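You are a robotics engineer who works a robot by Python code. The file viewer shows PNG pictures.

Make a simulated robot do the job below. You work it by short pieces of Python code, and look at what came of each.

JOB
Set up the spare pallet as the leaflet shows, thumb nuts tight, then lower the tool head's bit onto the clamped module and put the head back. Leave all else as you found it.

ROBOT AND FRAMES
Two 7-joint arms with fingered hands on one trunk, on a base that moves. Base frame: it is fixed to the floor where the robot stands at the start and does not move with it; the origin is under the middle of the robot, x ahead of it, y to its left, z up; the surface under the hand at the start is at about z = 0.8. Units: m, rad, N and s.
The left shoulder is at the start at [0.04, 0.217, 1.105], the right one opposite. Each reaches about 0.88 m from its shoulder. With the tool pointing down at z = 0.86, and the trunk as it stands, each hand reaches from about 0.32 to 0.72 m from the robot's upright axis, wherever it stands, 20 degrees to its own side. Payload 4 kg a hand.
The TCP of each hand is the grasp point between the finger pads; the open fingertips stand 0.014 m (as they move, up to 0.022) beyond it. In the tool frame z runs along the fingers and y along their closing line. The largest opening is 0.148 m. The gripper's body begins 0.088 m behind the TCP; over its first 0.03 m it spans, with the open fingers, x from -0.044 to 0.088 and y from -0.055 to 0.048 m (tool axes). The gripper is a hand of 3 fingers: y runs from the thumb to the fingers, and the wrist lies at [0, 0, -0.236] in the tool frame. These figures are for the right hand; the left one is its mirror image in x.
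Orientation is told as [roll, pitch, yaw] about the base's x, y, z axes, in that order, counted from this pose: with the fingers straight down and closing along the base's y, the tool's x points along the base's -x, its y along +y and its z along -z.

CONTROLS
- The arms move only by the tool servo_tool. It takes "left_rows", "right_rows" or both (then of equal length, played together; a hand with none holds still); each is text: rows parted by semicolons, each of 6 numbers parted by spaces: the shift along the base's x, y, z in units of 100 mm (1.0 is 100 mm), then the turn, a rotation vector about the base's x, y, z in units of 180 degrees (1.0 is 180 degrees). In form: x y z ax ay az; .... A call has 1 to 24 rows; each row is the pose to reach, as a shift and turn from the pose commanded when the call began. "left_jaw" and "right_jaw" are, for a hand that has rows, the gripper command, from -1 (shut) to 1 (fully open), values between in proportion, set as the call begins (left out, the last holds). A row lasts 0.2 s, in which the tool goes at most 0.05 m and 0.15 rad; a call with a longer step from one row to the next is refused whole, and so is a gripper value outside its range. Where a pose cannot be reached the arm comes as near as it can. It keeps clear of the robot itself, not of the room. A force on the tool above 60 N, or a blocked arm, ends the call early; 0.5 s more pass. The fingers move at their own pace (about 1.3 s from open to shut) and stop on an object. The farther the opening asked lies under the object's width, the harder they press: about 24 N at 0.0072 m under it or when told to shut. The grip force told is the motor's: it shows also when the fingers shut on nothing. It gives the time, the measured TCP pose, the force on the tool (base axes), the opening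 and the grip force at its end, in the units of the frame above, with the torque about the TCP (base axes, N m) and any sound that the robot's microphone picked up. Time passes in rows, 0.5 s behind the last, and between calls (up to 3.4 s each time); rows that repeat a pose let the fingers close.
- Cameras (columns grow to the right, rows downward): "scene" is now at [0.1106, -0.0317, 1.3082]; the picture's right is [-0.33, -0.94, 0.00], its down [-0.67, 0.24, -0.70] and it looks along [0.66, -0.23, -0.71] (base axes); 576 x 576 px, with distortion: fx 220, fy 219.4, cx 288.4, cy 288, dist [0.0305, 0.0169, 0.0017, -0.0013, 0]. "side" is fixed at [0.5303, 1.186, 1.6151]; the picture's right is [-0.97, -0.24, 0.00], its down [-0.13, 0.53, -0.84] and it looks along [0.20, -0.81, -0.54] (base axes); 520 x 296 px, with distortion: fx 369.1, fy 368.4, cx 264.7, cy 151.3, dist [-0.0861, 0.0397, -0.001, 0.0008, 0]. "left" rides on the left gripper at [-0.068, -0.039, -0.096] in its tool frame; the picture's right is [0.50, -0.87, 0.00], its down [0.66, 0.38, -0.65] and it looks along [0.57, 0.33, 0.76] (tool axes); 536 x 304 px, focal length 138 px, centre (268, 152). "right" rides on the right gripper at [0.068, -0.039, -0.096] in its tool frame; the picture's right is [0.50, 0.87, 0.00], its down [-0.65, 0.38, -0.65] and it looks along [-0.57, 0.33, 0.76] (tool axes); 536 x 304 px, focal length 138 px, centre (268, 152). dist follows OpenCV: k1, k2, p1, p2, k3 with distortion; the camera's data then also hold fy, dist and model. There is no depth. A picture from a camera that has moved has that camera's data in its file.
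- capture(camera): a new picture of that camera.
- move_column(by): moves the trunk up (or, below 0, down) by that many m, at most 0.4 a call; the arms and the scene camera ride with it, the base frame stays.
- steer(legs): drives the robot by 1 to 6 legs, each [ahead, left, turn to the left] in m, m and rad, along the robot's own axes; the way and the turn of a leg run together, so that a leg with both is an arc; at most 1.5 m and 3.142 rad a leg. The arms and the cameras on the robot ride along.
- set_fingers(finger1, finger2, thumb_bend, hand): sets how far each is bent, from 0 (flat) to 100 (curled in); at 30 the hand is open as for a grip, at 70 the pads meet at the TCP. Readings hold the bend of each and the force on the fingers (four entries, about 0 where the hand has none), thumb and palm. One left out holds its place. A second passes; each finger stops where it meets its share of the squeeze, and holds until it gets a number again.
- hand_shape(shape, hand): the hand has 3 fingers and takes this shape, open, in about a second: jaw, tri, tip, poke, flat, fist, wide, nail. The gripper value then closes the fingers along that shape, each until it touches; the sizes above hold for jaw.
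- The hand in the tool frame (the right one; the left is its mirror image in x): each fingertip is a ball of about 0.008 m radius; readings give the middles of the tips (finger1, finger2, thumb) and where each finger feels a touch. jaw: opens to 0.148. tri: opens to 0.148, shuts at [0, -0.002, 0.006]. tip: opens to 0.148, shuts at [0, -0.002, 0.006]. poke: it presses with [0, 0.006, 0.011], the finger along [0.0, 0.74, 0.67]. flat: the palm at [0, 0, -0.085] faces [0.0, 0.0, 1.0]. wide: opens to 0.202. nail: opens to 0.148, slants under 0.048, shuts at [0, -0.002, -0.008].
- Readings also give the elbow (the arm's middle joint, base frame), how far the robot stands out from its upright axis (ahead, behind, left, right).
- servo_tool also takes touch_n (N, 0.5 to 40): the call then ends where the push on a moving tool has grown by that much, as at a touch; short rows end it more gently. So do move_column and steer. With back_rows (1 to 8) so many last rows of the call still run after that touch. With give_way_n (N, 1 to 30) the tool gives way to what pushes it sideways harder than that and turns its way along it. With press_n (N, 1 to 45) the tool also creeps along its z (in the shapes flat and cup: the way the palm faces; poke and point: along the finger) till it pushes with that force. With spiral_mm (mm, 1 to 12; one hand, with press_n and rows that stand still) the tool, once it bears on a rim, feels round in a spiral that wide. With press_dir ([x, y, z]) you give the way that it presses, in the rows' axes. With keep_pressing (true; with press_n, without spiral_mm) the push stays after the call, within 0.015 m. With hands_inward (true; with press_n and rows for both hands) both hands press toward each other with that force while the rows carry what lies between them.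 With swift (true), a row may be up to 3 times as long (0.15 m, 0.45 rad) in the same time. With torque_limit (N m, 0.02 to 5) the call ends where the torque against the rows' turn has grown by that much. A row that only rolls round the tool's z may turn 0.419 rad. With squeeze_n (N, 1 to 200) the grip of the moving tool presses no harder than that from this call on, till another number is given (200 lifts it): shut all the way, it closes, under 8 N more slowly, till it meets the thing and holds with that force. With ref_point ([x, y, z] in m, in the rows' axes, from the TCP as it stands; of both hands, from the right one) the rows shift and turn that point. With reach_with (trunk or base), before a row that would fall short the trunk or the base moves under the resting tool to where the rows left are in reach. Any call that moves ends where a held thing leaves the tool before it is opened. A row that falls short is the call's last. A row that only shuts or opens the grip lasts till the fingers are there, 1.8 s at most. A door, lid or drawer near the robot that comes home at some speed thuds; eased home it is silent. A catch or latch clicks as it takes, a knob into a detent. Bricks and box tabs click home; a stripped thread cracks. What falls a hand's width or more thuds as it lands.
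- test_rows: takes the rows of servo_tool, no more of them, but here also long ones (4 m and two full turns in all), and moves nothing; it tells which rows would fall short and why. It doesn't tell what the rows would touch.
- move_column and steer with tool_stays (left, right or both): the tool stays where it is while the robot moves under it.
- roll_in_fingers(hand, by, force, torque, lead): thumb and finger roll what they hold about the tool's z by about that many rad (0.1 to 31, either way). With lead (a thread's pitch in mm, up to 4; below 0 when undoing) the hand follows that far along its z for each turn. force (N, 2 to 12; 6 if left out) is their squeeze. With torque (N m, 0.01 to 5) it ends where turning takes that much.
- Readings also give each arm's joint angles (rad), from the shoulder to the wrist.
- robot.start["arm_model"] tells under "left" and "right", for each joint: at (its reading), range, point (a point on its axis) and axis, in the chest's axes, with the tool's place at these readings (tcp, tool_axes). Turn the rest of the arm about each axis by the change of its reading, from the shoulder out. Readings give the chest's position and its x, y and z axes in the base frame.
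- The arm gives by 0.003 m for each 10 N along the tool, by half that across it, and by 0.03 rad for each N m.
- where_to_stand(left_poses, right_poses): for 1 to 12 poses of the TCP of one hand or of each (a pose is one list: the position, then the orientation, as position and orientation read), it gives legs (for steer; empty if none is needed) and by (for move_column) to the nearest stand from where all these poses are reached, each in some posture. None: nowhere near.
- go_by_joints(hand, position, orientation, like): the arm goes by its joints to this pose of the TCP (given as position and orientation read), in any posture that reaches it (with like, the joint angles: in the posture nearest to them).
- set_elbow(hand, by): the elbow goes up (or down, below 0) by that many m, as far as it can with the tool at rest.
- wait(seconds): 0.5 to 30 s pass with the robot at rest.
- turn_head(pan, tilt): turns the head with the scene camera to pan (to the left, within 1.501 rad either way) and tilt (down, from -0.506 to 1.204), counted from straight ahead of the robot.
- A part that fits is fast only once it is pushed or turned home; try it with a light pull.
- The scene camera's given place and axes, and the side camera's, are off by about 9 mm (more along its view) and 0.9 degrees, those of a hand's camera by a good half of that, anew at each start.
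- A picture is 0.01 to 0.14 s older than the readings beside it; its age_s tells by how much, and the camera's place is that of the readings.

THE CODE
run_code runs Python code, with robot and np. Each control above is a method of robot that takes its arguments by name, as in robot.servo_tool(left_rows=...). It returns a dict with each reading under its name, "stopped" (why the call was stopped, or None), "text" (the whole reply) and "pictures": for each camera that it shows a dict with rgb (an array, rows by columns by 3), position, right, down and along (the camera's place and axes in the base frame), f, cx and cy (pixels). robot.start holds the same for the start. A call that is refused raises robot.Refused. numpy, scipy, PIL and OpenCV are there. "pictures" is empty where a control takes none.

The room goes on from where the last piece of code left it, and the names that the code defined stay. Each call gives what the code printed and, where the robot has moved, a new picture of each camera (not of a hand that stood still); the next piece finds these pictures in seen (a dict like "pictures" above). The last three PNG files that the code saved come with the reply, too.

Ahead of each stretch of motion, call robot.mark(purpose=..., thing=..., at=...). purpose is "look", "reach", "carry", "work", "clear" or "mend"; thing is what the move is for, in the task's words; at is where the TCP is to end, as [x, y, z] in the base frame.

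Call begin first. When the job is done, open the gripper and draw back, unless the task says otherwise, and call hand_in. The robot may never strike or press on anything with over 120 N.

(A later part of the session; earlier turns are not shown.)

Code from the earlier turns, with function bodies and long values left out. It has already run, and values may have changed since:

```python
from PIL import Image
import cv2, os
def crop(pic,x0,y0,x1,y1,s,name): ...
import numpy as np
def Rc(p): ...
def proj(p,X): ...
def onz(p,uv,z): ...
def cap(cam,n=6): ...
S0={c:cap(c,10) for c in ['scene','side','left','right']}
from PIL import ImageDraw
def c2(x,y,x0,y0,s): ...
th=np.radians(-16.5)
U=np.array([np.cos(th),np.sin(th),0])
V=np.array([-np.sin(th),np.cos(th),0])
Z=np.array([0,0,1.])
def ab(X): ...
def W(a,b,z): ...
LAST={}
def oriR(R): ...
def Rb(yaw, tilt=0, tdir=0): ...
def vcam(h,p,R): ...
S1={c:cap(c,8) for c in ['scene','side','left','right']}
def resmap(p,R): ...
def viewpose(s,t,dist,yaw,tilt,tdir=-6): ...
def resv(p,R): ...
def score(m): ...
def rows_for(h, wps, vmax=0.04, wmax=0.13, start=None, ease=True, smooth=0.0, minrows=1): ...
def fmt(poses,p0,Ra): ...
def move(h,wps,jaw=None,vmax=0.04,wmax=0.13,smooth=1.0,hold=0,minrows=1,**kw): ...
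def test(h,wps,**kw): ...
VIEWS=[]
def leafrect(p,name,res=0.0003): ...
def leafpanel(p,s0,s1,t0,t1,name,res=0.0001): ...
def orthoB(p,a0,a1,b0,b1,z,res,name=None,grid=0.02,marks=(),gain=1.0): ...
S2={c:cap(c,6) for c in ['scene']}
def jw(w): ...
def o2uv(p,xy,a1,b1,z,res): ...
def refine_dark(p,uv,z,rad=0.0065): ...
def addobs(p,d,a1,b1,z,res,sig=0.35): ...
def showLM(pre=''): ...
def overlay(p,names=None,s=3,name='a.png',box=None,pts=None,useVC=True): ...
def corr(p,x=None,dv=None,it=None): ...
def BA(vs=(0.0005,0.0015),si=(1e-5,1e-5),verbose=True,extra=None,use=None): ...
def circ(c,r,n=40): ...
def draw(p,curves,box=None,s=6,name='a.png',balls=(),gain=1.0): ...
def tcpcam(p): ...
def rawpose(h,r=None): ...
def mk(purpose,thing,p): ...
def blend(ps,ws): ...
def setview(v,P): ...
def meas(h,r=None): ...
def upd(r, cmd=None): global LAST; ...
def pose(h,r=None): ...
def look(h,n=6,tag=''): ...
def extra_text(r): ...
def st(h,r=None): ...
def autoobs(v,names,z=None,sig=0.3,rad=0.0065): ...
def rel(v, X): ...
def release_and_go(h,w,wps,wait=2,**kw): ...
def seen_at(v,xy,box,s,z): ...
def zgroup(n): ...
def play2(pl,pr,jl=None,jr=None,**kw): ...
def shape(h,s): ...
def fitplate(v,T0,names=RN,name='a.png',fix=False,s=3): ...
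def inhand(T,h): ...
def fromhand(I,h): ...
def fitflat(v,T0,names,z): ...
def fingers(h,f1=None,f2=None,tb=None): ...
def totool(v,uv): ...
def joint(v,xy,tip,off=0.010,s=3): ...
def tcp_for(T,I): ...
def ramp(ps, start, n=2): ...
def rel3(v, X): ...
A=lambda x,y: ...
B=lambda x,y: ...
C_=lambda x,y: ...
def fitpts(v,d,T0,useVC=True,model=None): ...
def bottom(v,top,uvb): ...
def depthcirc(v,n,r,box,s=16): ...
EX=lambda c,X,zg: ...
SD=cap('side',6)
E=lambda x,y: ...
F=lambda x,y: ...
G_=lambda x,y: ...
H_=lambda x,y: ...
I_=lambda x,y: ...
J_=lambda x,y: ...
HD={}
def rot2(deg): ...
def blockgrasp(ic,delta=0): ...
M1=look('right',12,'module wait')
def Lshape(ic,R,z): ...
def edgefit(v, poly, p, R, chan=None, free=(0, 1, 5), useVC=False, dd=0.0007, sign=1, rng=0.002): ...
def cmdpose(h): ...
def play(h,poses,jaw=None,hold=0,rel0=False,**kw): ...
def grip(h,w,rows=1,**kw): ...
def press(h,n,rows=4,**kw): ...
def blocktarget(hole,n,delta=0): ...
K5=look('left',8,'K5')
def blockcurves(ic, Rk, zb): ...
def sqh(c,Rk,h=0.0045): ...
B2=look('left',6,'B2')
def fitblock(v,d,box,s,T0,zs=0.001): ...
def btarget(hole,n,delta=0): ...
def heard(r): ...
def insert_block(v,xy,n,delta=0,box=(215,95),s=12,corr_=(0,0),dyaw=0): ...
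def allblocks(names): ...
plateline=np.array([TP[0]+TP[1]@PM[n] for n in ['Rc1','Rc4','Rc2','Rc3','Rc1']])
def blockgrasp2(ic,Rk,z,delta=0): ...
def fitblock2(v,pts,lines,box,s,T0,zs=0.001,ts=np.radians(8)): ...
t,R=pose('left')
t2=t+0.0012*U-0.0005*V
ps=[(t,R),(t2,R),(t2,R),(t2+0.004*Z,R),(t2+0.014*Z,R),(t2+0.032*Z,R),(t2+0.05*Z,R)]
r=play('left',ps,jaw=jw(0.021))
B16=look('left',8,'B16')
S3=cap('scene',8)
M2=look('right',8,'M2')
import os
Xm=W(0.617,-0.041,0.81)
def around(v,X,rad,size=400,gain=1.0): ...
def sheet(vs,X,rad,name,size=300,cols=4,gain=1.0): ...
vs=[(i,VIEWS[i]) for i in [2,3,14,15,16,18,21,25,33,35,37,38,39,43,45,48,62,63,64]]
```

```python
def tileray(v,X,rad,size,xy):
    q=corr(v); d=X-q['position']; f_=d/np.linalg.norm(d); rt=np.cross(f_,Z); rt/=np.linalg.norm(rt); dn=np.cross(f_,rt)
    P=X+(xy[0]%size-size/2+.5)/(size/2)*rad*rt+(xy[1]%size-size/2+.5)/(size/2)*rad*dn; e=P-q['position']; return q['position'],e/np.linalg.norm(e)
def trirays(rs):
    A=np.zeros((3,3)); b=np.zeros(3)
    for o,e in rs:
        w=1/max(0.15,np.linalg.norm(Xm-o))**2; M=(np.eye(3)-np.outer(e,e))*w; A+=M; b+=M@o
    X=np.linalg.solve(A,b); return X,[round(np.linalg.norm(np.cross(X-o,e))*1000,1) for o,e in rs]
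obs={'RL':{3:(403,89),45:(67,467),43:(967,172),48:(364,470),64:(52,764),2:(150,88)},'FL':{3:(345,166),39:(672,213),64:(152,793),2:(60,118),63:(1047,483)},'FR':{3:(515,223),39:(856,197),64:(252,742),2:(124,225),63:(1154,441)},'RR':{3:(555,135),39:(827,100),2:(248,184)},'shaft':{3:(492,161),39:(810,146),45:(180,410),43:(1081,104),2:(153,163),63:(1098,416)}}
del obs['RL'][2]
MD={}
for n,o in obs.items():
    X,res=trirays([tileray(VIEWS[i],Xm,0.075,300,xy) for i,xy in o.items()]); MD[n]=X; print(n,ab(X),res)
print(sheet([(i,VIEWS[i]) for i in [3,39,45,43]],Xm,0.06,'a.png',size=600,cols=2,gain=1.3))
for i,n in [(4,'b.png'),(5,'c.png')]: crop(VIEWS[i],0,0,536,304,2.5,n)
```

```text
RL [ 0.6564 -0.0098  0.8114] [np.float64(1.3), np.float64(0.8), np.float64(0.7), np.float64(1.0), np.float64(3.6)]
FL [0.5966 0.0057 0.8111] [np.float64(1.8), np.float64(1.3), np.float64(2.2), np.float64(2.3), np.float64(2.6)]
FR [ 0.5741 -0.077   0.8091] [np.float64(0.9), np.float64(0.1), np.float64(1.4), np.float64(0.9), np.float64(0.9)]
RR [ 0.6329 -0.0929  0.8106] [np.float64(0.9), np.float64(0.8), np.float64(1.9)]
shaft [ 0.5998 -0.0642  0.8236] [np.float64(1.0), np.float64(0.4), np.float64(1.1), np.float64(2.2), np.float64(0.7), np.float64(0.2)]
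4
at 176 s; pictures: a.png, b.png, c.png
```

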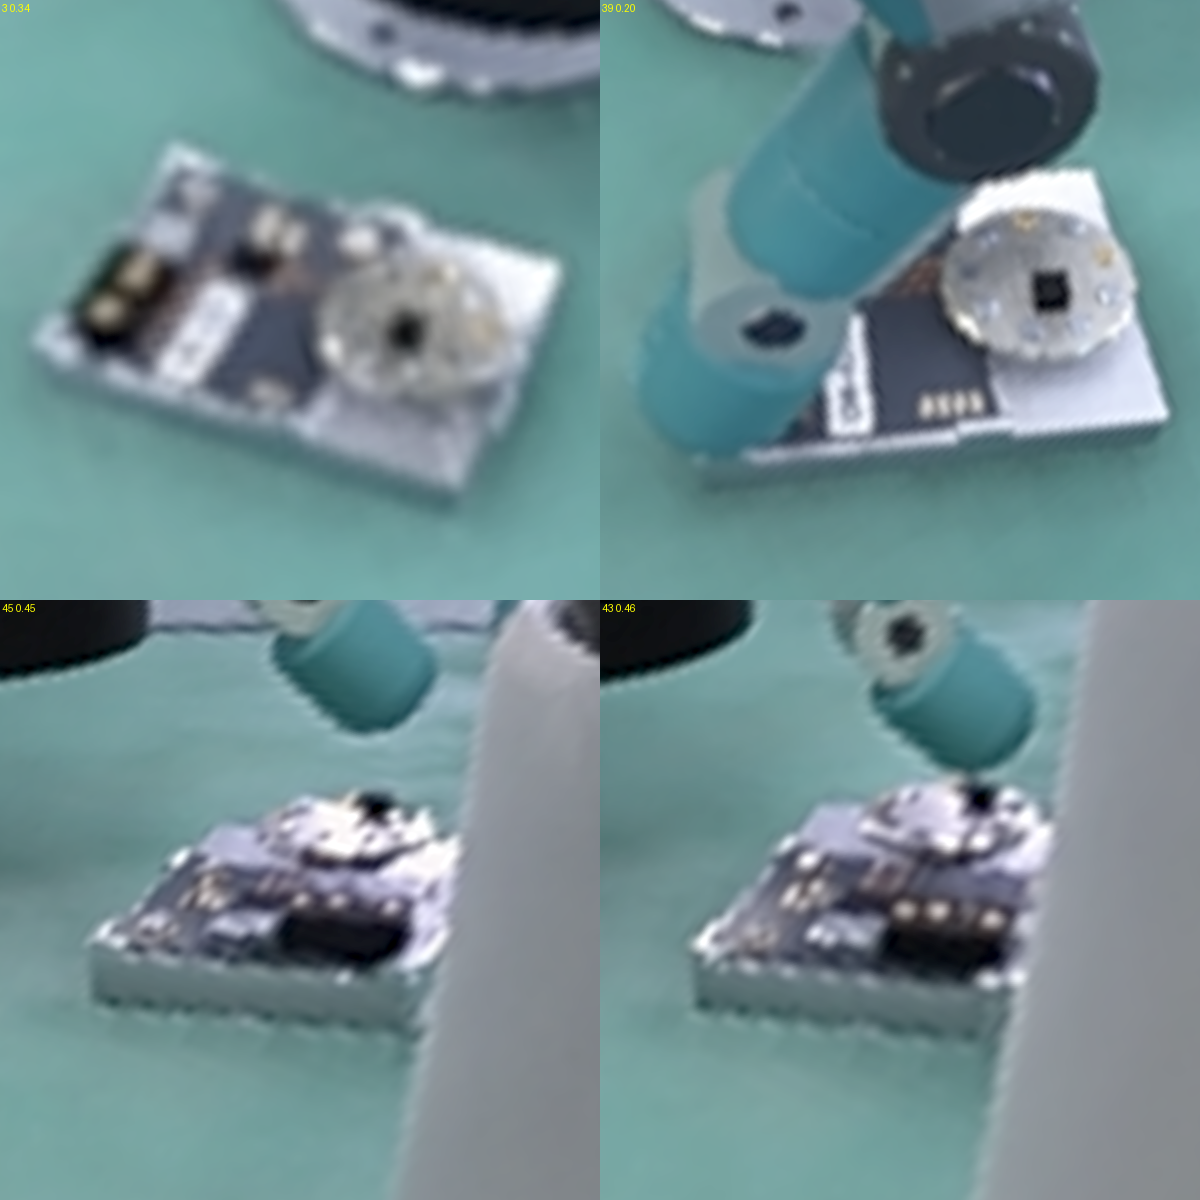

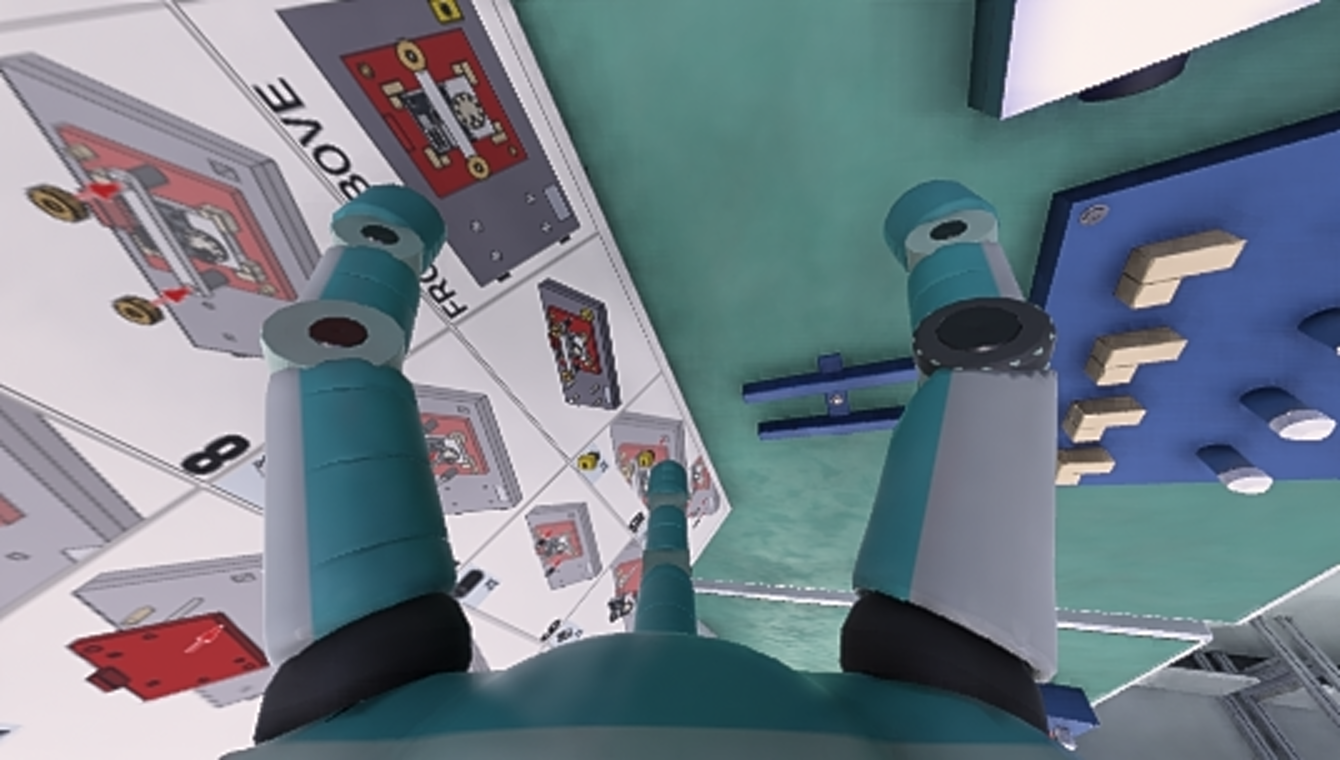

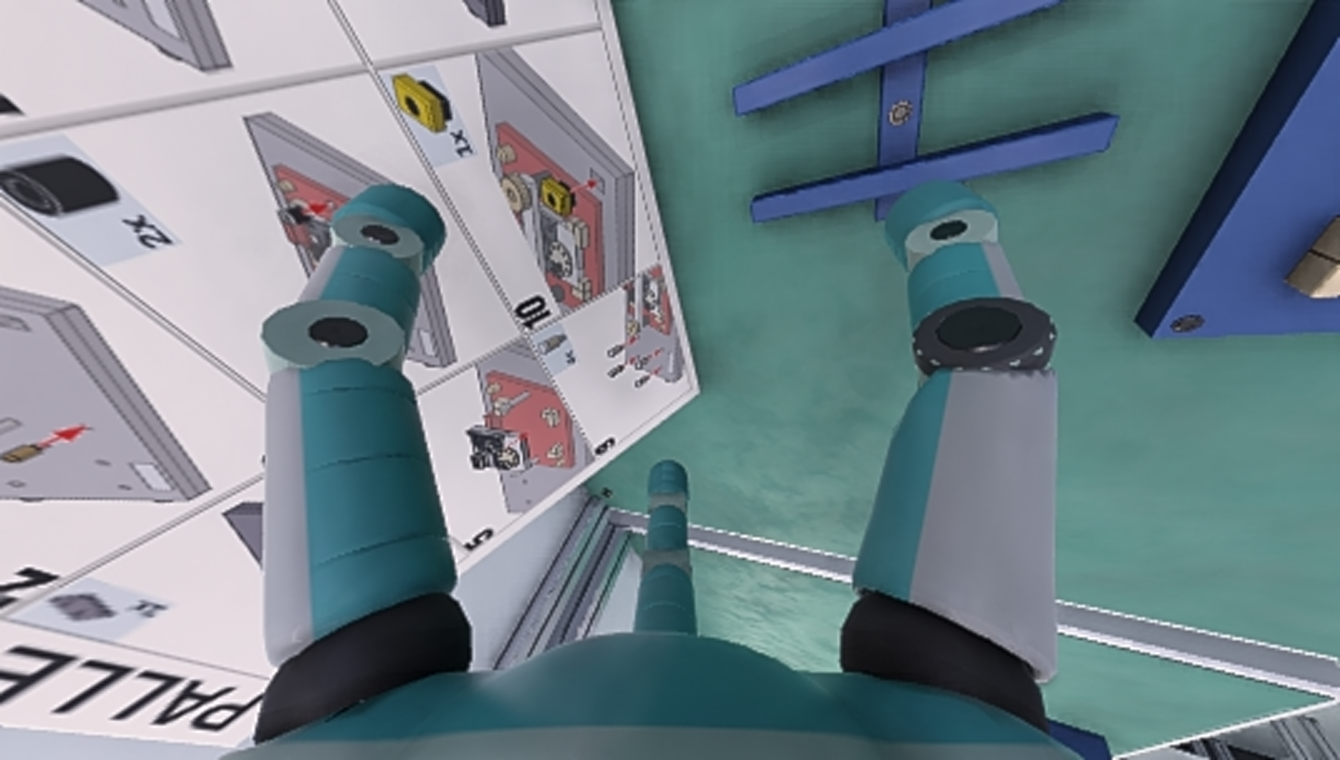

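```python
def toolray(v,uv):
    q=corr(v,None,np.zeros(6)); t,R=v['tcp']; X=onz(q,np.array([uv],float),t[2]-0.01)[0]; o=R.T@(q['position']-t); e=R.T@(X-q['position']); return o,e/np.linalg.norm(e)
def thumbpt(v,uv,off=0.0105):
    o,e=toolray(v,uv); s=(np.sign(o[0])*off-o[0])/e[0]; return (o+s*e).round(4)
print('r=.0113',thumbpt(K5,(288.9,132.2),0.009),thumbpt(K5,(340,141)))
print('r=.0226',thumbpt(B2,(302.5,125.3),0.009),thumbpt(B2,(355,135)))
for i in [4,16,25,26,33]:
    crop(VIEWS[i],0,0,536,304,1,'a.png')
ims=[cv2.resize(VIEWS[i]['rgb'],None,fx=1.25,fy=1.25) for i in [0,1,4,16,25,33]]
Image.fromarray(np.vstack([np.hstack(ims[i:i+2]) for i in (0,2,4)])).save('a.png')
```

```text
r=.0113 [-0.009  -0.0245 -0.0155] [-0.0105 -0.0483 -0.0432]
r=.0226 [-0.009  -0.0345 -0.0149] [-0.0105 -0.055  -0.0431]
at 176 s; pictures: a.png
```

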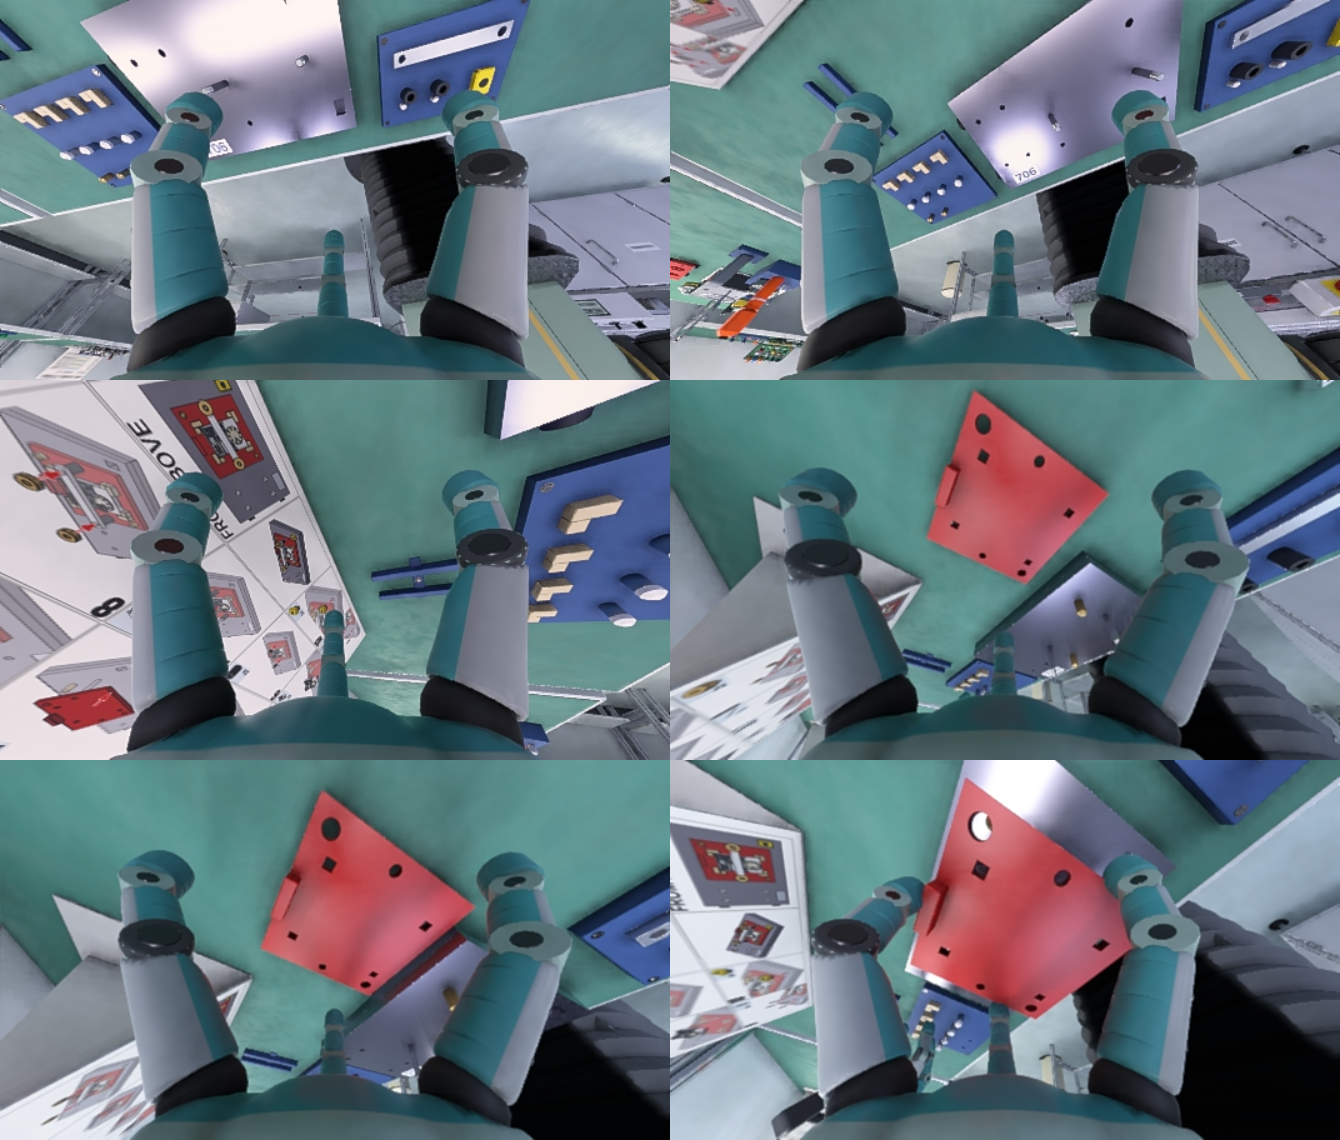

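```python
MC=np.mean([ab(MD[k])[:2] for k in ['RL','FL','FR','RR']],0); 
ax=ab(MD['RL']+MD['FL']-MD['RR']-MD['FR'])[:2]; MY=np.degrees(np.arctan2(ax[1],ax[0])); print(MC,MY)   # module x axis: from disc end to connector end
HLm,HWm=0.0428,0.0308
def digit_pts(r):
    rs=[0.008,0.0113,0.0226,0.04,0.055,0.082]
    dj=np.interp(r,rs,[0.0215,0.0245,0.0345,0.050,0.062,0.076]); mj=np.interp(r,rs,[0.046,0.048,0.055,0.064,0.068,0.066])
    K=np.array([[r,-0.005,0.0085],[dj,0.0155,0.0095],[mj,0.044,0.0115],[0.038,0.085,0.012]]); o=[]
    for a,b in zip(K[:-1],K[1:]):
        for s in np.linspace(0,1,6): o.append(a+(b-a)*s)
    return np.array(o)
def hand_spheres(xy,z,yaw,rr,h='right',cam=True):
    o=[]
    for hd,r in zip([270,30,150],rr):
        k=digit_pts(r); c,s=np.cos(np.radians(hd+yaw)),np.sin(np.radians(hd+yaw))
        o.append(np.c_[xy[0]+k[:,0]*c,xy[1]+k[:,0]*s,z+k[:,1],k[:,2]])
    for zz in np.linspace(0.10,0.236,8):
        for hd in range(0,360,30): o.append([[xy[0]+0.036*np.cos(np.radians(hd)),xy[1]+0.036*np.sin(np.radians(hd)),z+zz,0.013]])
    if cam:
        hd=np.radians((210 if h=='right' else -30)+yaw)
        for rc,zc in [(0.082,0.105),(0.06,0.12)]: o.append([[xy[0]+rc*np.cos(hd),xy[1]+rc*np.sin(hd),z+zc,0.02]])
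    return np.vstack(o)
def dbox(P,c,hs,yaw=0):
    d=P[:,:3]-c; cs,sn=np.cos(np.radians(yaw)),np.sin(np.radians(yaw)); d=np.c_[d[:,0]*cs+d[:,1]*sn,-d[:,0]*sn+d[:,1]*cs,d[:,2]]
    q=np.abs(d)-hs; return (np.linalg.norm(np.maximum(q,0),axis=1)+np.minimum(q.max(1),0)-P[:,3]).min()
def dcyl(P,c,r,z0,z1):
    q=np.c_[np.hypot(P[:,0]-c[0],P[:,1]-c[1])-r,np.abs(P[:,2]-(z0+z1)/2)-(z1-z0)/2]; return (np.linalg.norm(np.maximum(q,0),axis=1)+np.minimum(q.max(1),0)-P[:,3]).min()
def headclear(P):
    return dict(ring=dcyl(P,(0.698,-0.079),0.053,0.857,0.882),box=dbox(P,np.array([0.697,-0.031,0.945]),np.array([0.03,0.02,0.055]),-12),cable=dcyl(P,(0.640,-0.075),0.004,0.92,0.99),cable2=dcyl(P,(0.655,-0.078),0.008,0.88,1.04),barrel=dcyl(P,(0.698,-0.079),0.03,0.88,1.05),base=dcyl(P,(0.75,-0.064),0.056,0.8,0.808),tray=dbox(P,np.array([0.4635,0.057,0.807]),np.array([0.0585,0.085,0.007])))
def nestclear(P):
    # plate frame, z from plate top
    o=dict(sL=dcyl(P,(0,0.058),0.004,0,0.042),sR=dcyl(P,(0,-0.058),0.004,0,0.042),tab=dbox(P,np.array([0.062,0,0.0065]),np.array([0.005,0.0175,0.0065])))
    o['blk']=min(min(dbox(P,np.array([-0.005+sx*(0.0432-0.0004),sy*(0.0313+0.0055),0.0058]),np.array([0.0114,0.0055,0.0058])),dbox(P,np.array([-0.005+sx*(0.0432+0.0055),sy*(0.0313-0.0004),0.0058]),np.array([0.0055,0.0114,0.0058]))) for sx in (-1,1) for sy in (-1,1))
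    return o
def contacts(off,yaw,inf):
    rr=[];ang=[];cd=[]
    for hd in [270,30,150]:
        e=np.array([np.cos(np.radians(hd+yaw)),np.sin(np.radians(hd+yaw))]); ts=[((np.sign(e[k])*([HLm,HWm][k]+inf))-off[k])/e[k] if abs(e[k])>1e-6 else 9 for k in (0,1)]
        k=int(np.argmin(ts)); rr.append(ts[k]); ang.append(np.degrees(np.arccos(min(1,abs(e[k]))))); pp=off+ts[k]*e; cd.append([HLm,HWm][1-k]-abs(pp[1-k]))
    return np.array(rr),np.array(ang),np.array(cd)
res=[]
Rm=np.array([[np.cos(np.radians(MY)),-np.sin(np.radians(MY))],[np.sin(np.radians(MY)),np.cos(np.radians(MY))]])
for ox in np.arange(-0.03,0.0351,0.0025):
  for oy in np.arange(0,0.0276,0.0025):
    for yw in range(0,120,5):
        off=np.array([ox,oy]); r1,an,cd=contacts(off,yw,0.0055); r2,_,_=contacts(off,yw,0.0115)
        if an.max()>41 or cd.min()<0.006 or r1.min()<0.009 or r2.max()>0.08: continue
        n=nestclear(hand_spheres(off+[-0.005,0],0.0145,yw,r2,cam=False)); n1=nestclear(hand_spheres(off+[-0.005,0],0.0145,yw,r1,cam=False))
        nm=min(min(n.values()),min(n1.values()))
        if nm<-0.003: continue
        hc=headclear(hand_spheres(MC+Rm@off,0.8155,yw+MY,r2+0.002,cam=False))
        res.append((min(nm,min(hc.values())),ox,oy,yw,an.round(),r1.round(3),min(n,key=n.get),round(nm,4),min(hc,key=hc.get),round(min(hc.values()),4)))
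res.sort(key=lambda x:-x[0])
for x in res[:14]: print(np.round(x[0],4),np.round(x[1:3],4),*x[3:])
```

```text
[ 0.615  -0.0435] 74.49371372252918
-0.0008 [-0.02    0.0225] 70 [20. 10. 40.] [0.073 0.014 0.037] tab -0.0008 cable 0.0039
-0.0008 [-0.02   0.025] 70 [20. 10. 40.] [0.073 0.011 0.037] tab -0.0008 cable 0.0063
-0.0008 [-0.0175  0.02  ] 70 [20. 10. 40.] [0.07  0.017 0.04 ] tab -0.0008 cable 0.0009
-0.0008 [-0.0175  0.0225] 65 [25.  5. 35.] [0.073 0.014 0.038] tab -0.0008 cable 0.0034
-0.0008 [-0.0175  0.0225] 70 [20. 10. 40.] [0.07  0.014 0.04 ] tab -0.0008 cable 0.0034
-0.0008 [-0.0175  0.025 ] 65 [25.  5. 35.] [0.073 0.011 0.038] tab -0.0008 cable 0.0058
-0.0008 [-0.0175  0.025 ] 70 [20. 10. 40.] [0.07  0.011 0.04 ] tab -0.0008 cable 0.0058
-0.0008 [-0.015   0.0225] 65 [25.  5. 35.] [0.07  0.014 0.041] tab -0.0008 cable 0.0032
-0.0008 [-0.015   0.0225] 70 [20. 10. 40.] [0.067 0.014 0.043] tab -0.0008 cable 0.0032
-0.0008 [-0.015  0.025] 65 [25.  5. 35.] [0.07  0.011 0.041] tab -0.0008 cable 0.0057
-0.0008 [-0.015  0.025] 70 [20. 10. 40.] [0.067 0.011 0.043] tab -0.0008 cable 0.0057
-0.0008 [-0.0125  0.02  ] 65 [25.  5. 35.] [0.067 0.016 0.044] tab -0.0008 cable 0.0008
-0.0008 [-0.0125  0.0225] 65 [25.  5. 35.] [0.067 0.014 0.044] tab -0.0008 cable 0.0033
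-0.0008 [-0.0125  0.025 ] 65 [25.  5. 35.] [0.067 0.011 0.044] tab -0.0008 cable 0.0058
at 176 s; pictures: none, as the robot has not moved
```

```python
def rb(r): return float(30+(0.082-r)/0.00185)
offG=np.array([0.005,0.0235]); xyG=MC+Rm@offG; yG=MY-60
rG,an,cd=contacts(offG,-60,0.0085); print(xyG,rG,an,cd)
for z in [0.879,0.85,0.8155]: print(z,{k:round(v,3) for k,v in headclear(hand_spheres(xyG,z,yG,rG+0.008)).items()})
mk('reach','module',W(*xyG,0.816))
r=fingers('right',f1=rb(rG[2]+0.007),f2=rb(rG[1]+0.008),tb=rb(rG[0]+0.008))
pl=rows_for('left',[(W(0.478,0.36,0.925),Rb(150)),(W(0.495,0.558,0.93),Rb(75))],0.04,0.14,smooth=0.8)
pr=rows_for('right',[(W(xyG[0]-0.004,xyG[1],0.865),Rb(yG)),(W(*xyG,0.848),Rb(yG))],0.015,0.07,smooth=0.8)
print(len(pl),len(pr))
r=play2(pl,pr); st('right',r); st('left',r)
M3=look('right',8,'M3')
modpoly=np.array([[HLm,HWm],[-HLm,HWm],[-HLm,-HWm],[HLm,-HWm]])
def modline(T,z=0): return T[0]+np.c_[np.r_[modpoly,modpoly[:1]],np.full(5,z)]@T[1].T
TM=(W(*MC,0.811),rot2(MY))
draw(M3,[modline(TM)],(170,60,370,220),6,'a.png')
```

```text
[ 0.59369209 -0.03239941] [0.06500964 0.05346263 0.0158    ] [30. 30.  0.] [0.02179518 0.02756868 0.0378    ]
0.879 {'ring': np.float64(0.027), 'box': np.float64(0.023), 'cable': np.float64(0.012), 'cable2': np.float64(0.02), 'barrel': np.float64(0.036), 'base': np.float64(0.094), 'tray': np.float64(0.069)}
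0.85 {'ring': np.float64(0.026), 'box': np.float64(0.023), 'cable': np.float64(0.012), 'cable2': np.float64(0.02), 'barrel': np.float64(0.036), 'base': np.float64(0.079), 'tray': np.float64(0.049)}
0.8155 {'ring': np.float64(0.025), 'box': np.float64(0.023), 'cable': np.float64(0.012), 'cable2': np.float64(0.02), 'barrel': np.float64(0.036), 'base': np.float64(0.07), 'tray': np.float64(0.031)}
[[0.0198, 0.0115, 0.0055], [-0.0533, 0.0318, 0.0063], [0.0, -0.0779, 0.0065]] [62.0, 41.0, 35.0] [0.0, 0.0, 0.0, 0.0, 0.0, 0.1] None
12 10
right abz [ 0.594  -0.0318  0.8481] rpy [-0.02 -0.04 14.5 ] F [ 0.3 -1.1  0.4] M [ 0.02 -0.01  0.  ] w 0.0769 g 0.2 ff [0.0, 0.0, 0.0, 0.0, 0.0, 0.0] q7 1.251 t 180.3 | None
left abz [0.495  0.5585 0.9298] rpy [ 0.11  0.13 75.1 ] F [-0.2 -1.4 -0.2] M [-0.01  0.01 -0.02] w 0.021 g 0.1 ff [0.1, 0.0, 0.0, 0.0, 0.0, 0.0] q7 0.323 t 180.3 | None
at 180 s; pictures: scene, right, left, side, a.png
```

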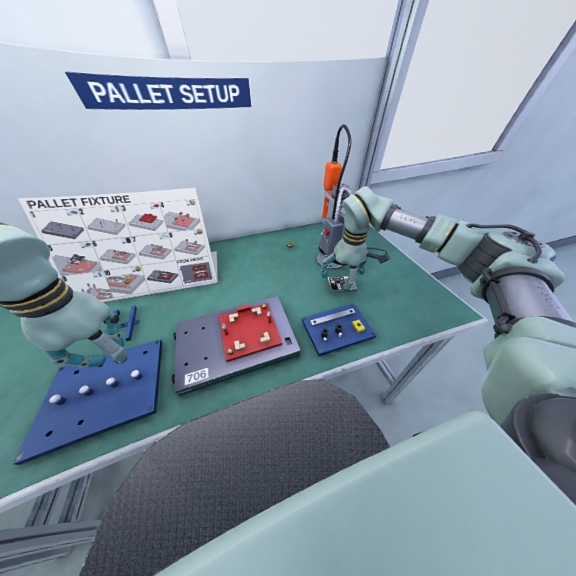

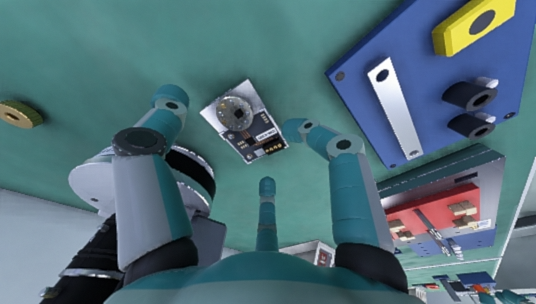

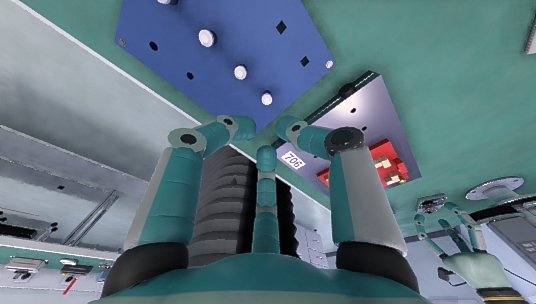

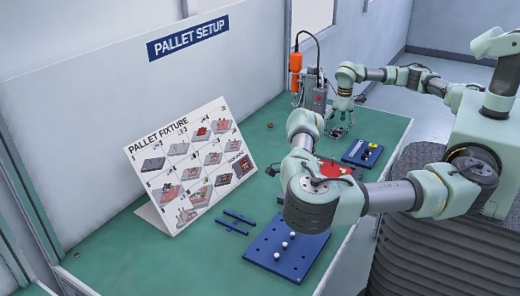

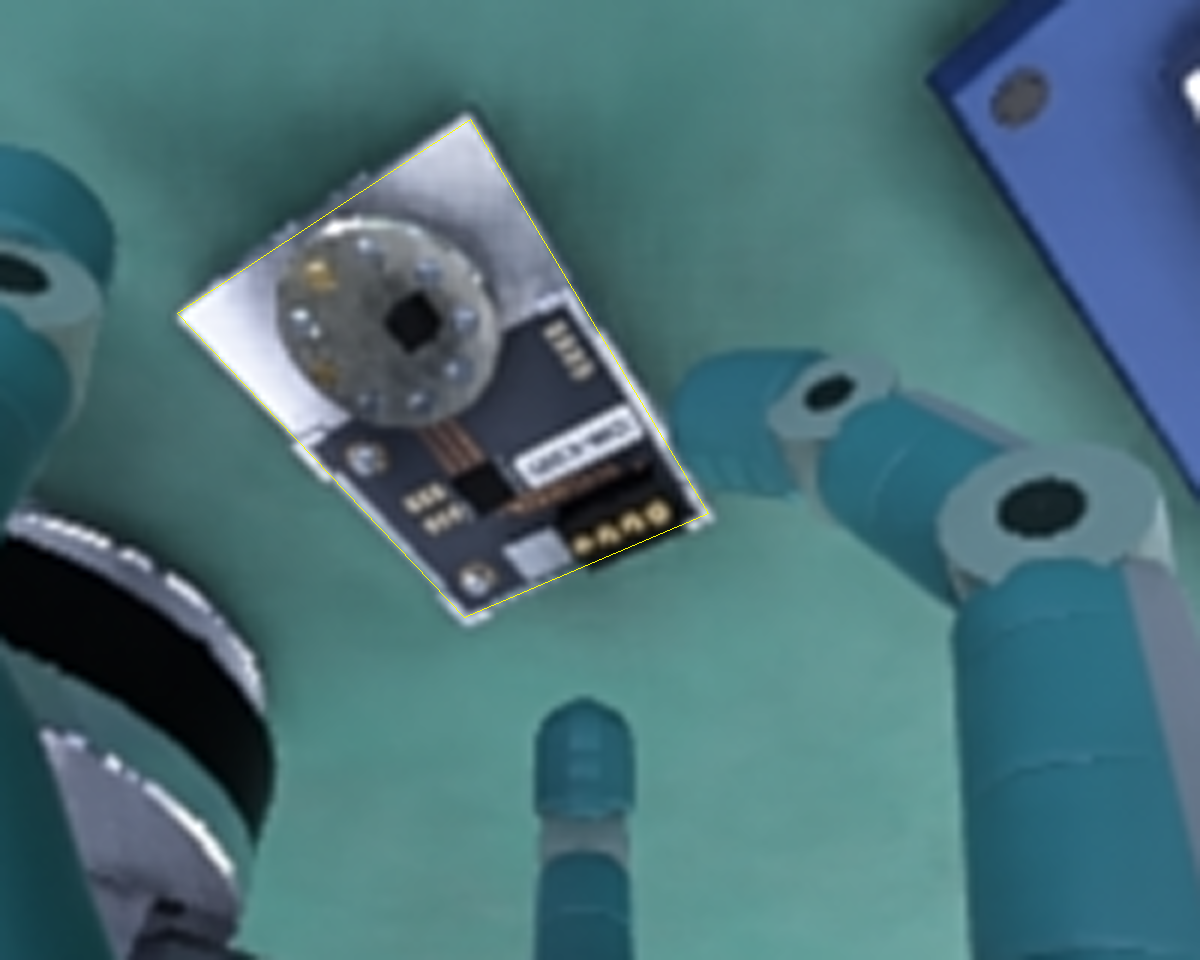

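```python
mk('reach','module',W(*xyG,0.8155))
r=move('right',[(W(*xyG,0.822),Rb(yG))],vmax=0.012); st('right',r)
r=move('right',[(W(*xyG,0.8152),Rb(yG))],vmax=0.003,touch_n=3,squeeze_n=10); st('right',r); print(r.get('right_touch'))
r=fingers('right',f1=70,f2=52,tb=47); st('right',r)
M4=look('right',6,'M4'); draw(M4,[modline(TM)],(170,60,370,220),6,'a.png')
```

```text
right abz [ 0.5939 -0.0322  0.8224] rpy [-0.02 -0.02 14.5 ] F [ 0.9 -0.5 -0.1] M [-0.01 -0.01  0.04] w 0.0769 g 0.1 ff [0.0, 0.1, 0.0, 0.0, 0.0, 0.1] q7 1.271 t 181.7 | None
right abz [ 0.5934 -0.0322  0.8158] rpy [-0.03 -0.04 14.48] F [-0.2 -0.3  0.9] M [ 0.05 -0.02  0.03] w 0.0791 g 0.0 ff [0.0, 0.0, 0.0, 0.0, 0.1, 0.0] q7 1.278 t 182.7 | None
None
[[0.014, 0.0089, 0.0078], [-0.0398, 0.0249, 0.0052], [-0.0005, -0.0639, 0.0065]] [64.0, 49.0, 45.0] [6.9, 6.2, 0.0, 0.0, 7.1, 0.1] [[0.0118, 0.0063, 0.0139], [-0.0369, 0.0201, 0.0059], [-0.0029, -0.0592, 0.0061]]
right abz [ 0.5932 -0.032   0.8161] rpy [ 0.01 -0.02 14.46] F [-0.3 -0.3  3.5] M [0.02 0.07 0.02] w 0.0591 g 10.4 ff [6.9, 6.2, 0.0, 0.0, 7.1, 0.1] q7 1.274 t 184.1 | None
at 184 s; pictures: scene, right, side, a.png
```

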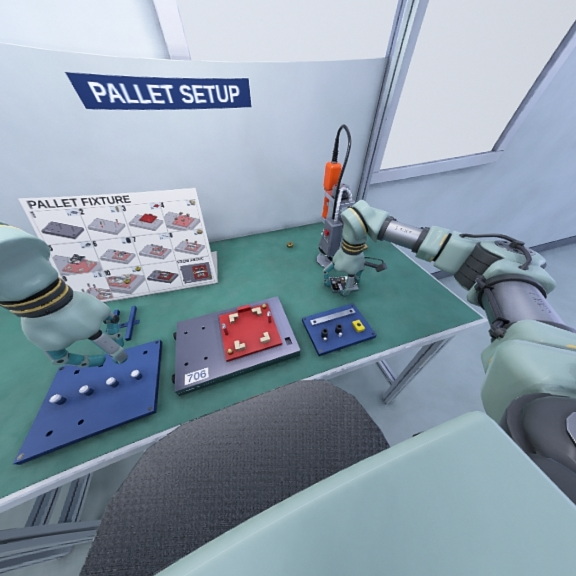

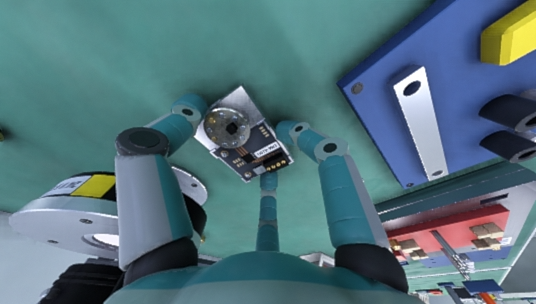

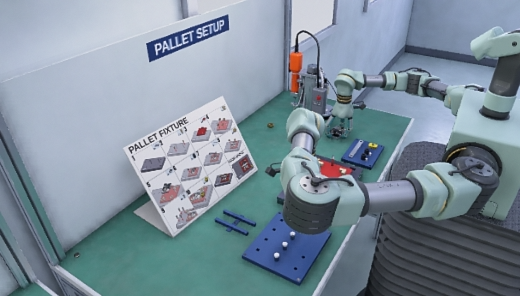

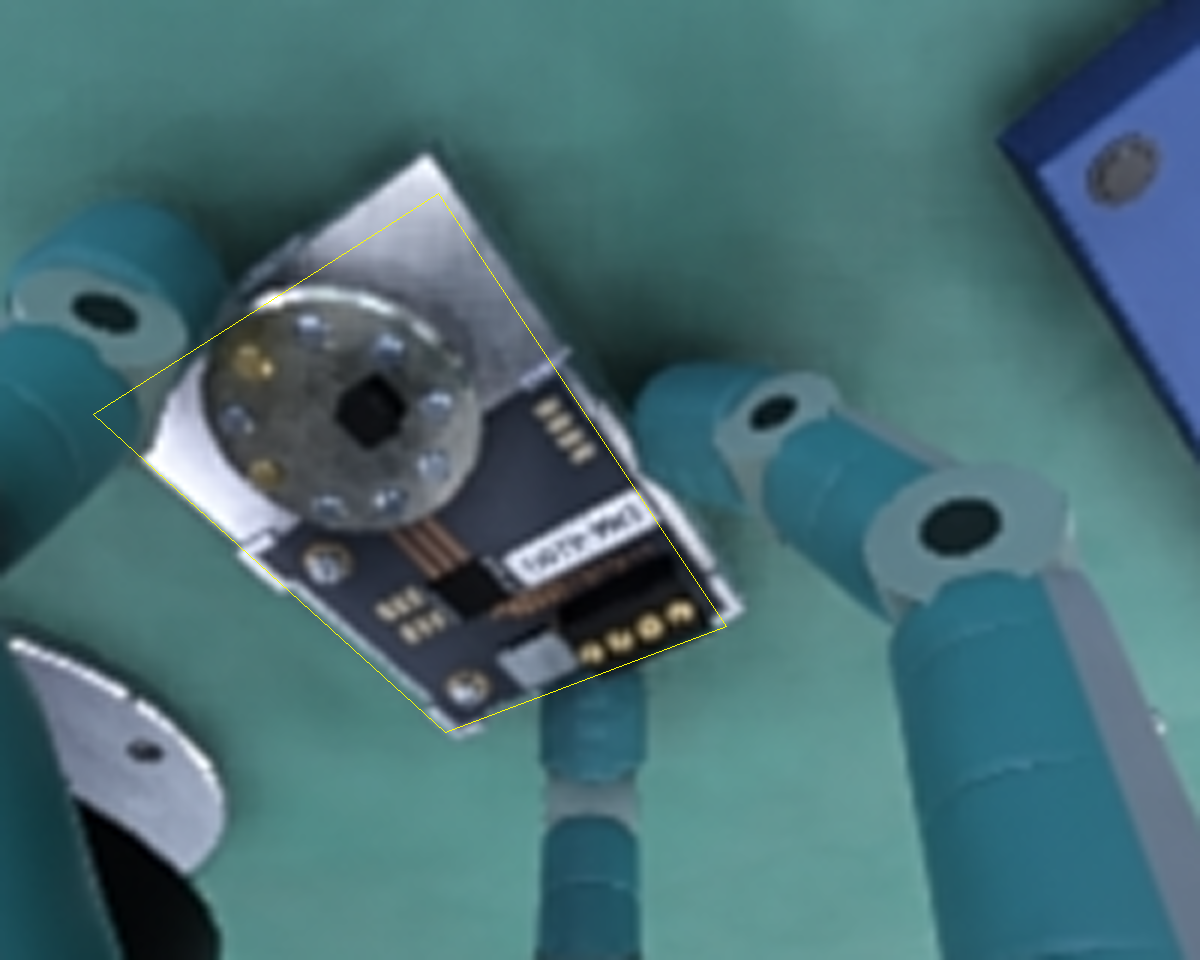

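```python
t,R=pose('right'); z=0.8172
wp=[(W(0.591,-0.025,z),Rb(14)),(W(0.592,0.02,z),Rb(0)),(W(0.597,0.078,z),Rb(-30))]
for p_,R_ in wp: 
    yw=np.degrees(np.arctan2(-(R_[1,0]),-(R_[0,0]))-th); print(round(yw),{k:round(v,3) for k,v in headclear(hand_spheres(ab(p_)[:2],z,yw,[0.064,0.047,0.016])).items()})
mk('carry','module',wp[-1][0])
ps=[(t*[1,1,0]+z*Z,R)]; ps+=rows_for('right',wp,0.016,0.1,start=ps[0],smooth=0.8)
r=play('right',ps); st('right',r); print(r['right_touch'])
M5=look('right',6,'M5'); crop(M5,170,60,370,220,6,'a.png')
```

```text
14 {'ring': np.float64(0.027), 'box': np.float64(0.027), 'cable': np.float64(0.019), 'cable2': np.float64(0.027), 'barrel': np.float64(0.041), 'base': np.float64(0.079), 'tray': np.float64(0.034)}
0 {'ring': np.float64(0.046), 'box': np.float64(0.036), 'cable': np.float64(0.054), 'cable2': np.float64(0.053), 'barrel': np.float64(0.067), 'base': np.float64(0.094), 'tray': np.float64(0.038)}
-30 {'ring': np.float64(0.091), 'box': np.float64(0.064), 'cable': np.float64(0.107), 'cable2': np.float64(0.11), 'barrel': np.float64(0.108), 'base': np.float64(0.109), 'tray': np.float64(0.034)}
right abz [0.5961 0.0783 0.8196] rpy [ -0.05  -0.01 -29.88] F [-0.7 -0.   3.4] M [0.04 0.04 0.  ] w 0.0484 g 10.4 ff [6.5, 6.7, 0.0, 0.0, 7.8, 0.1] q7 2.201 t 186.8 | None
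[[0.013, 0.0072, 0.0152], [-0.0448, 0.0272, 0.0079], [-0.0028, -0.0492, 0.0063]]
at 187 s; pictures: scene, right, side, a.png
```

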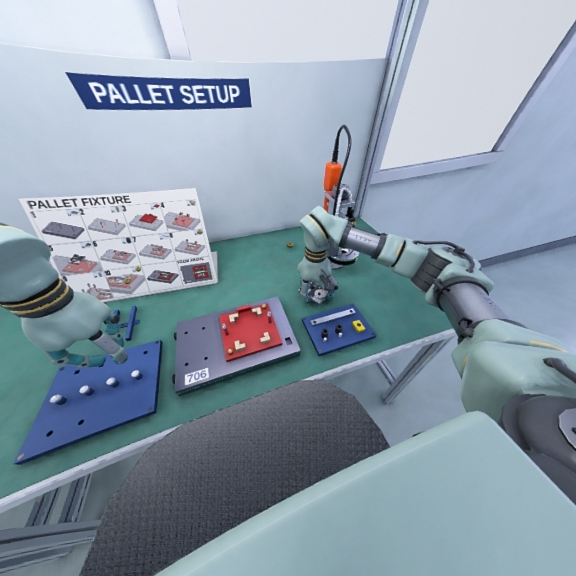

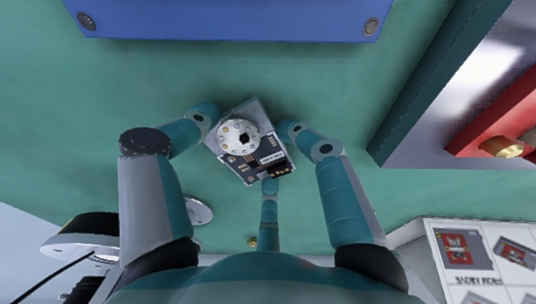

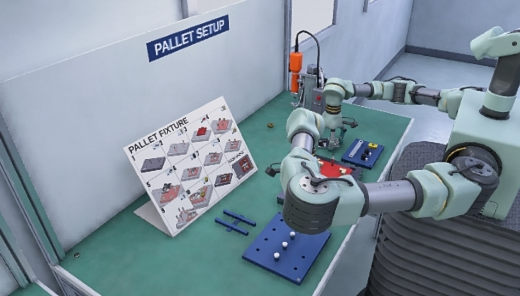

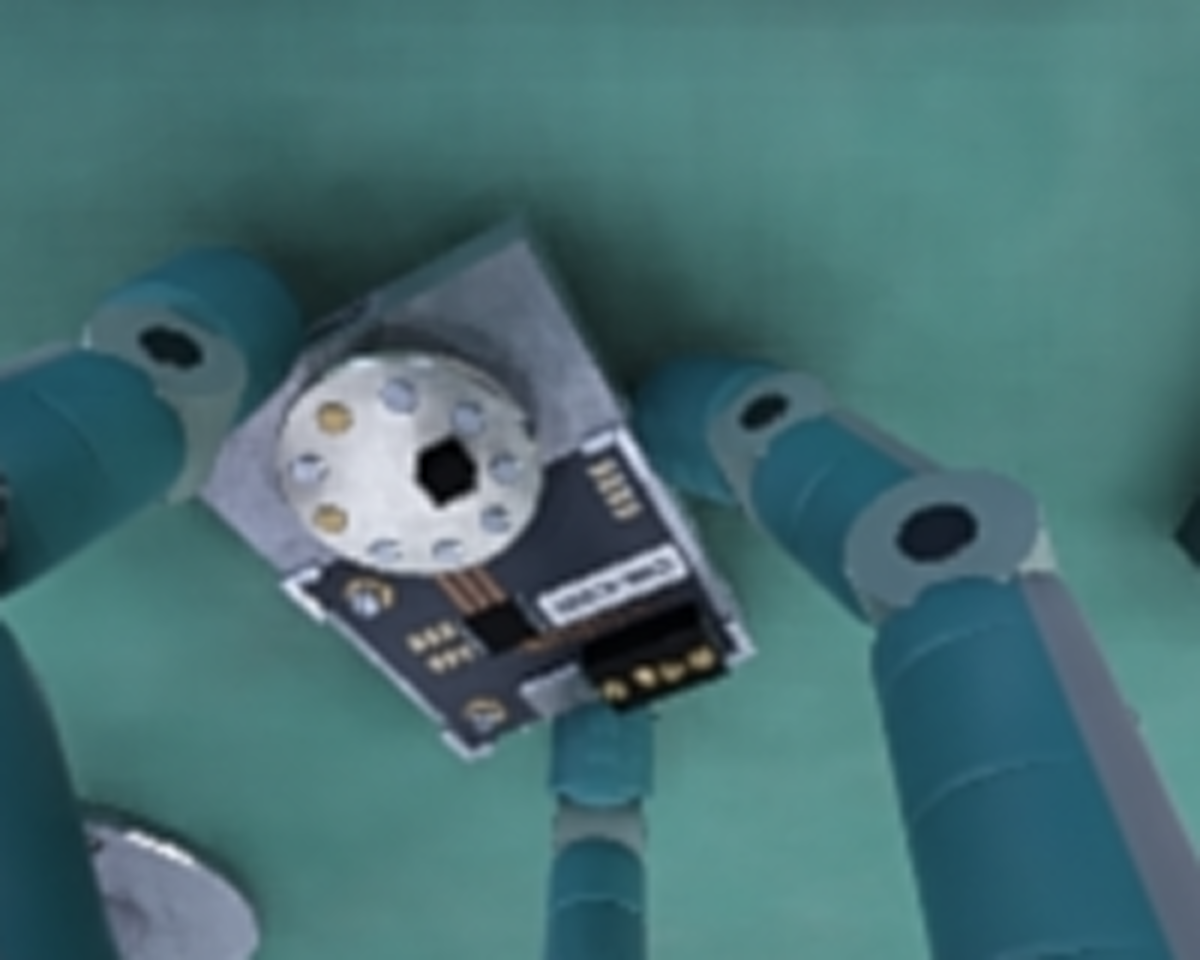

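```python
box=(170,60)
f3=dict(FR=(470,115),RR=(177,314),RL=(467,627),FL=(715,518),s1=(366,459),s2=(477,580),lb1=(517,461),lb2=(628,407),pad=(552,327))
MM={}
for n,xy in f3.items():
    X=seen_at(M3,xy,box,6,0.811); MM[n]=TM[1].T@(X-TM[0]); print(n,(MM[n]*1000).round(1),end=' ')
print()
f5=dict(FR=(522,238),RR=(198,492),RL=(470,762),FL=(755,652),s1=(367,597),s2=(484,712),lb1=(538,601),lb2=(674,545),pad=(598,468))
T5=fitpts(M5,{n:c2(x,y,170,60,6) for n,(x,y) in f5.items()},(W(0.6,0.055,0.812),rot2(30)),useVC=False,model=MM)
print([ab(T5[0]+T5[1]@(MM[n]-[0,0,0.01])) for n in ['FR','RR','RL','FL']]); t,R=pose('right'); print([ab(t+R@np.array(x)) for x in LAST['right_fingertips']],LAST['right_bend'])
```

```text
FR [-43.3  31.1   0. ] RR [-42.8 -30.9   0. ] RL [ 45.5 -32.1   0. ] FL [44.5 31.4  0. ] s1 [ -3.  -22.1   0. ] s2 [ 34.4 -21.6   0. ] lb1 [12.1  3.5  0. ] lb2 [12.2 28.1  0. ] pad [-8.5 24.1  0. ] 
fit [0.6155 0.0621 0.8087] rpy [-7.    0.33 27.83] res 4.61
[array([0.5633, 0.0681, 0.7952]), array([0.5925, 0.0139, 0.8028]), array([0.6712, 0.0541, 0.8024]), array([0.6408, 0.1094, 0.7946])]
[array([0.5867, 0.0924, 0.8097]), array([0.6535, 0.0819, 0.813 ]), array([0.5699, 0.0323, 0.8129])] [63.0, 43.0, 46.0]
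at 187 s; pictures: none, as the robot has not moved
```

```python
for n,xy in f5.items(): print(n,ab(seen_at(M5,xy,box,6,0.811)),end=' ')
print()
orthoB(corr(M5,None,np.zeros(6)),0.54,0.69,-0.02,0.14,0.811,0.00017,'a.png',grid=0.02)
orthoB(corr(M3,None,np.zeros(6)),0.54,0.69,-0.12,0.04,0.811,0.00017,'b.png',grid=0.02)
L1=look('left',6,'L1'); print(sheet([('L1',L1)],W(0.61,0.06,0.815),0.08,'c.png',size=600,cols=1,gain=1.2))
```

```text
FR [0.5577 0.0696 0.811 ] RR [0.5985 0.0157 0.811 ] RL [0.671 0.053 0.811] FL [0.6355 0.1101 0.811 ] s1 [0.6216 0.0389 0.811 ] s2 [0.6538 0.0574 0.811 ] lb1 [0.6224 0.0694 0.811 ] lb2 [0.6091 0.0928 0.811 ] pad [0.5934 0.0798 0.811 ] 
1
at 187 s; pictures: a.png, b.png, c.png
```

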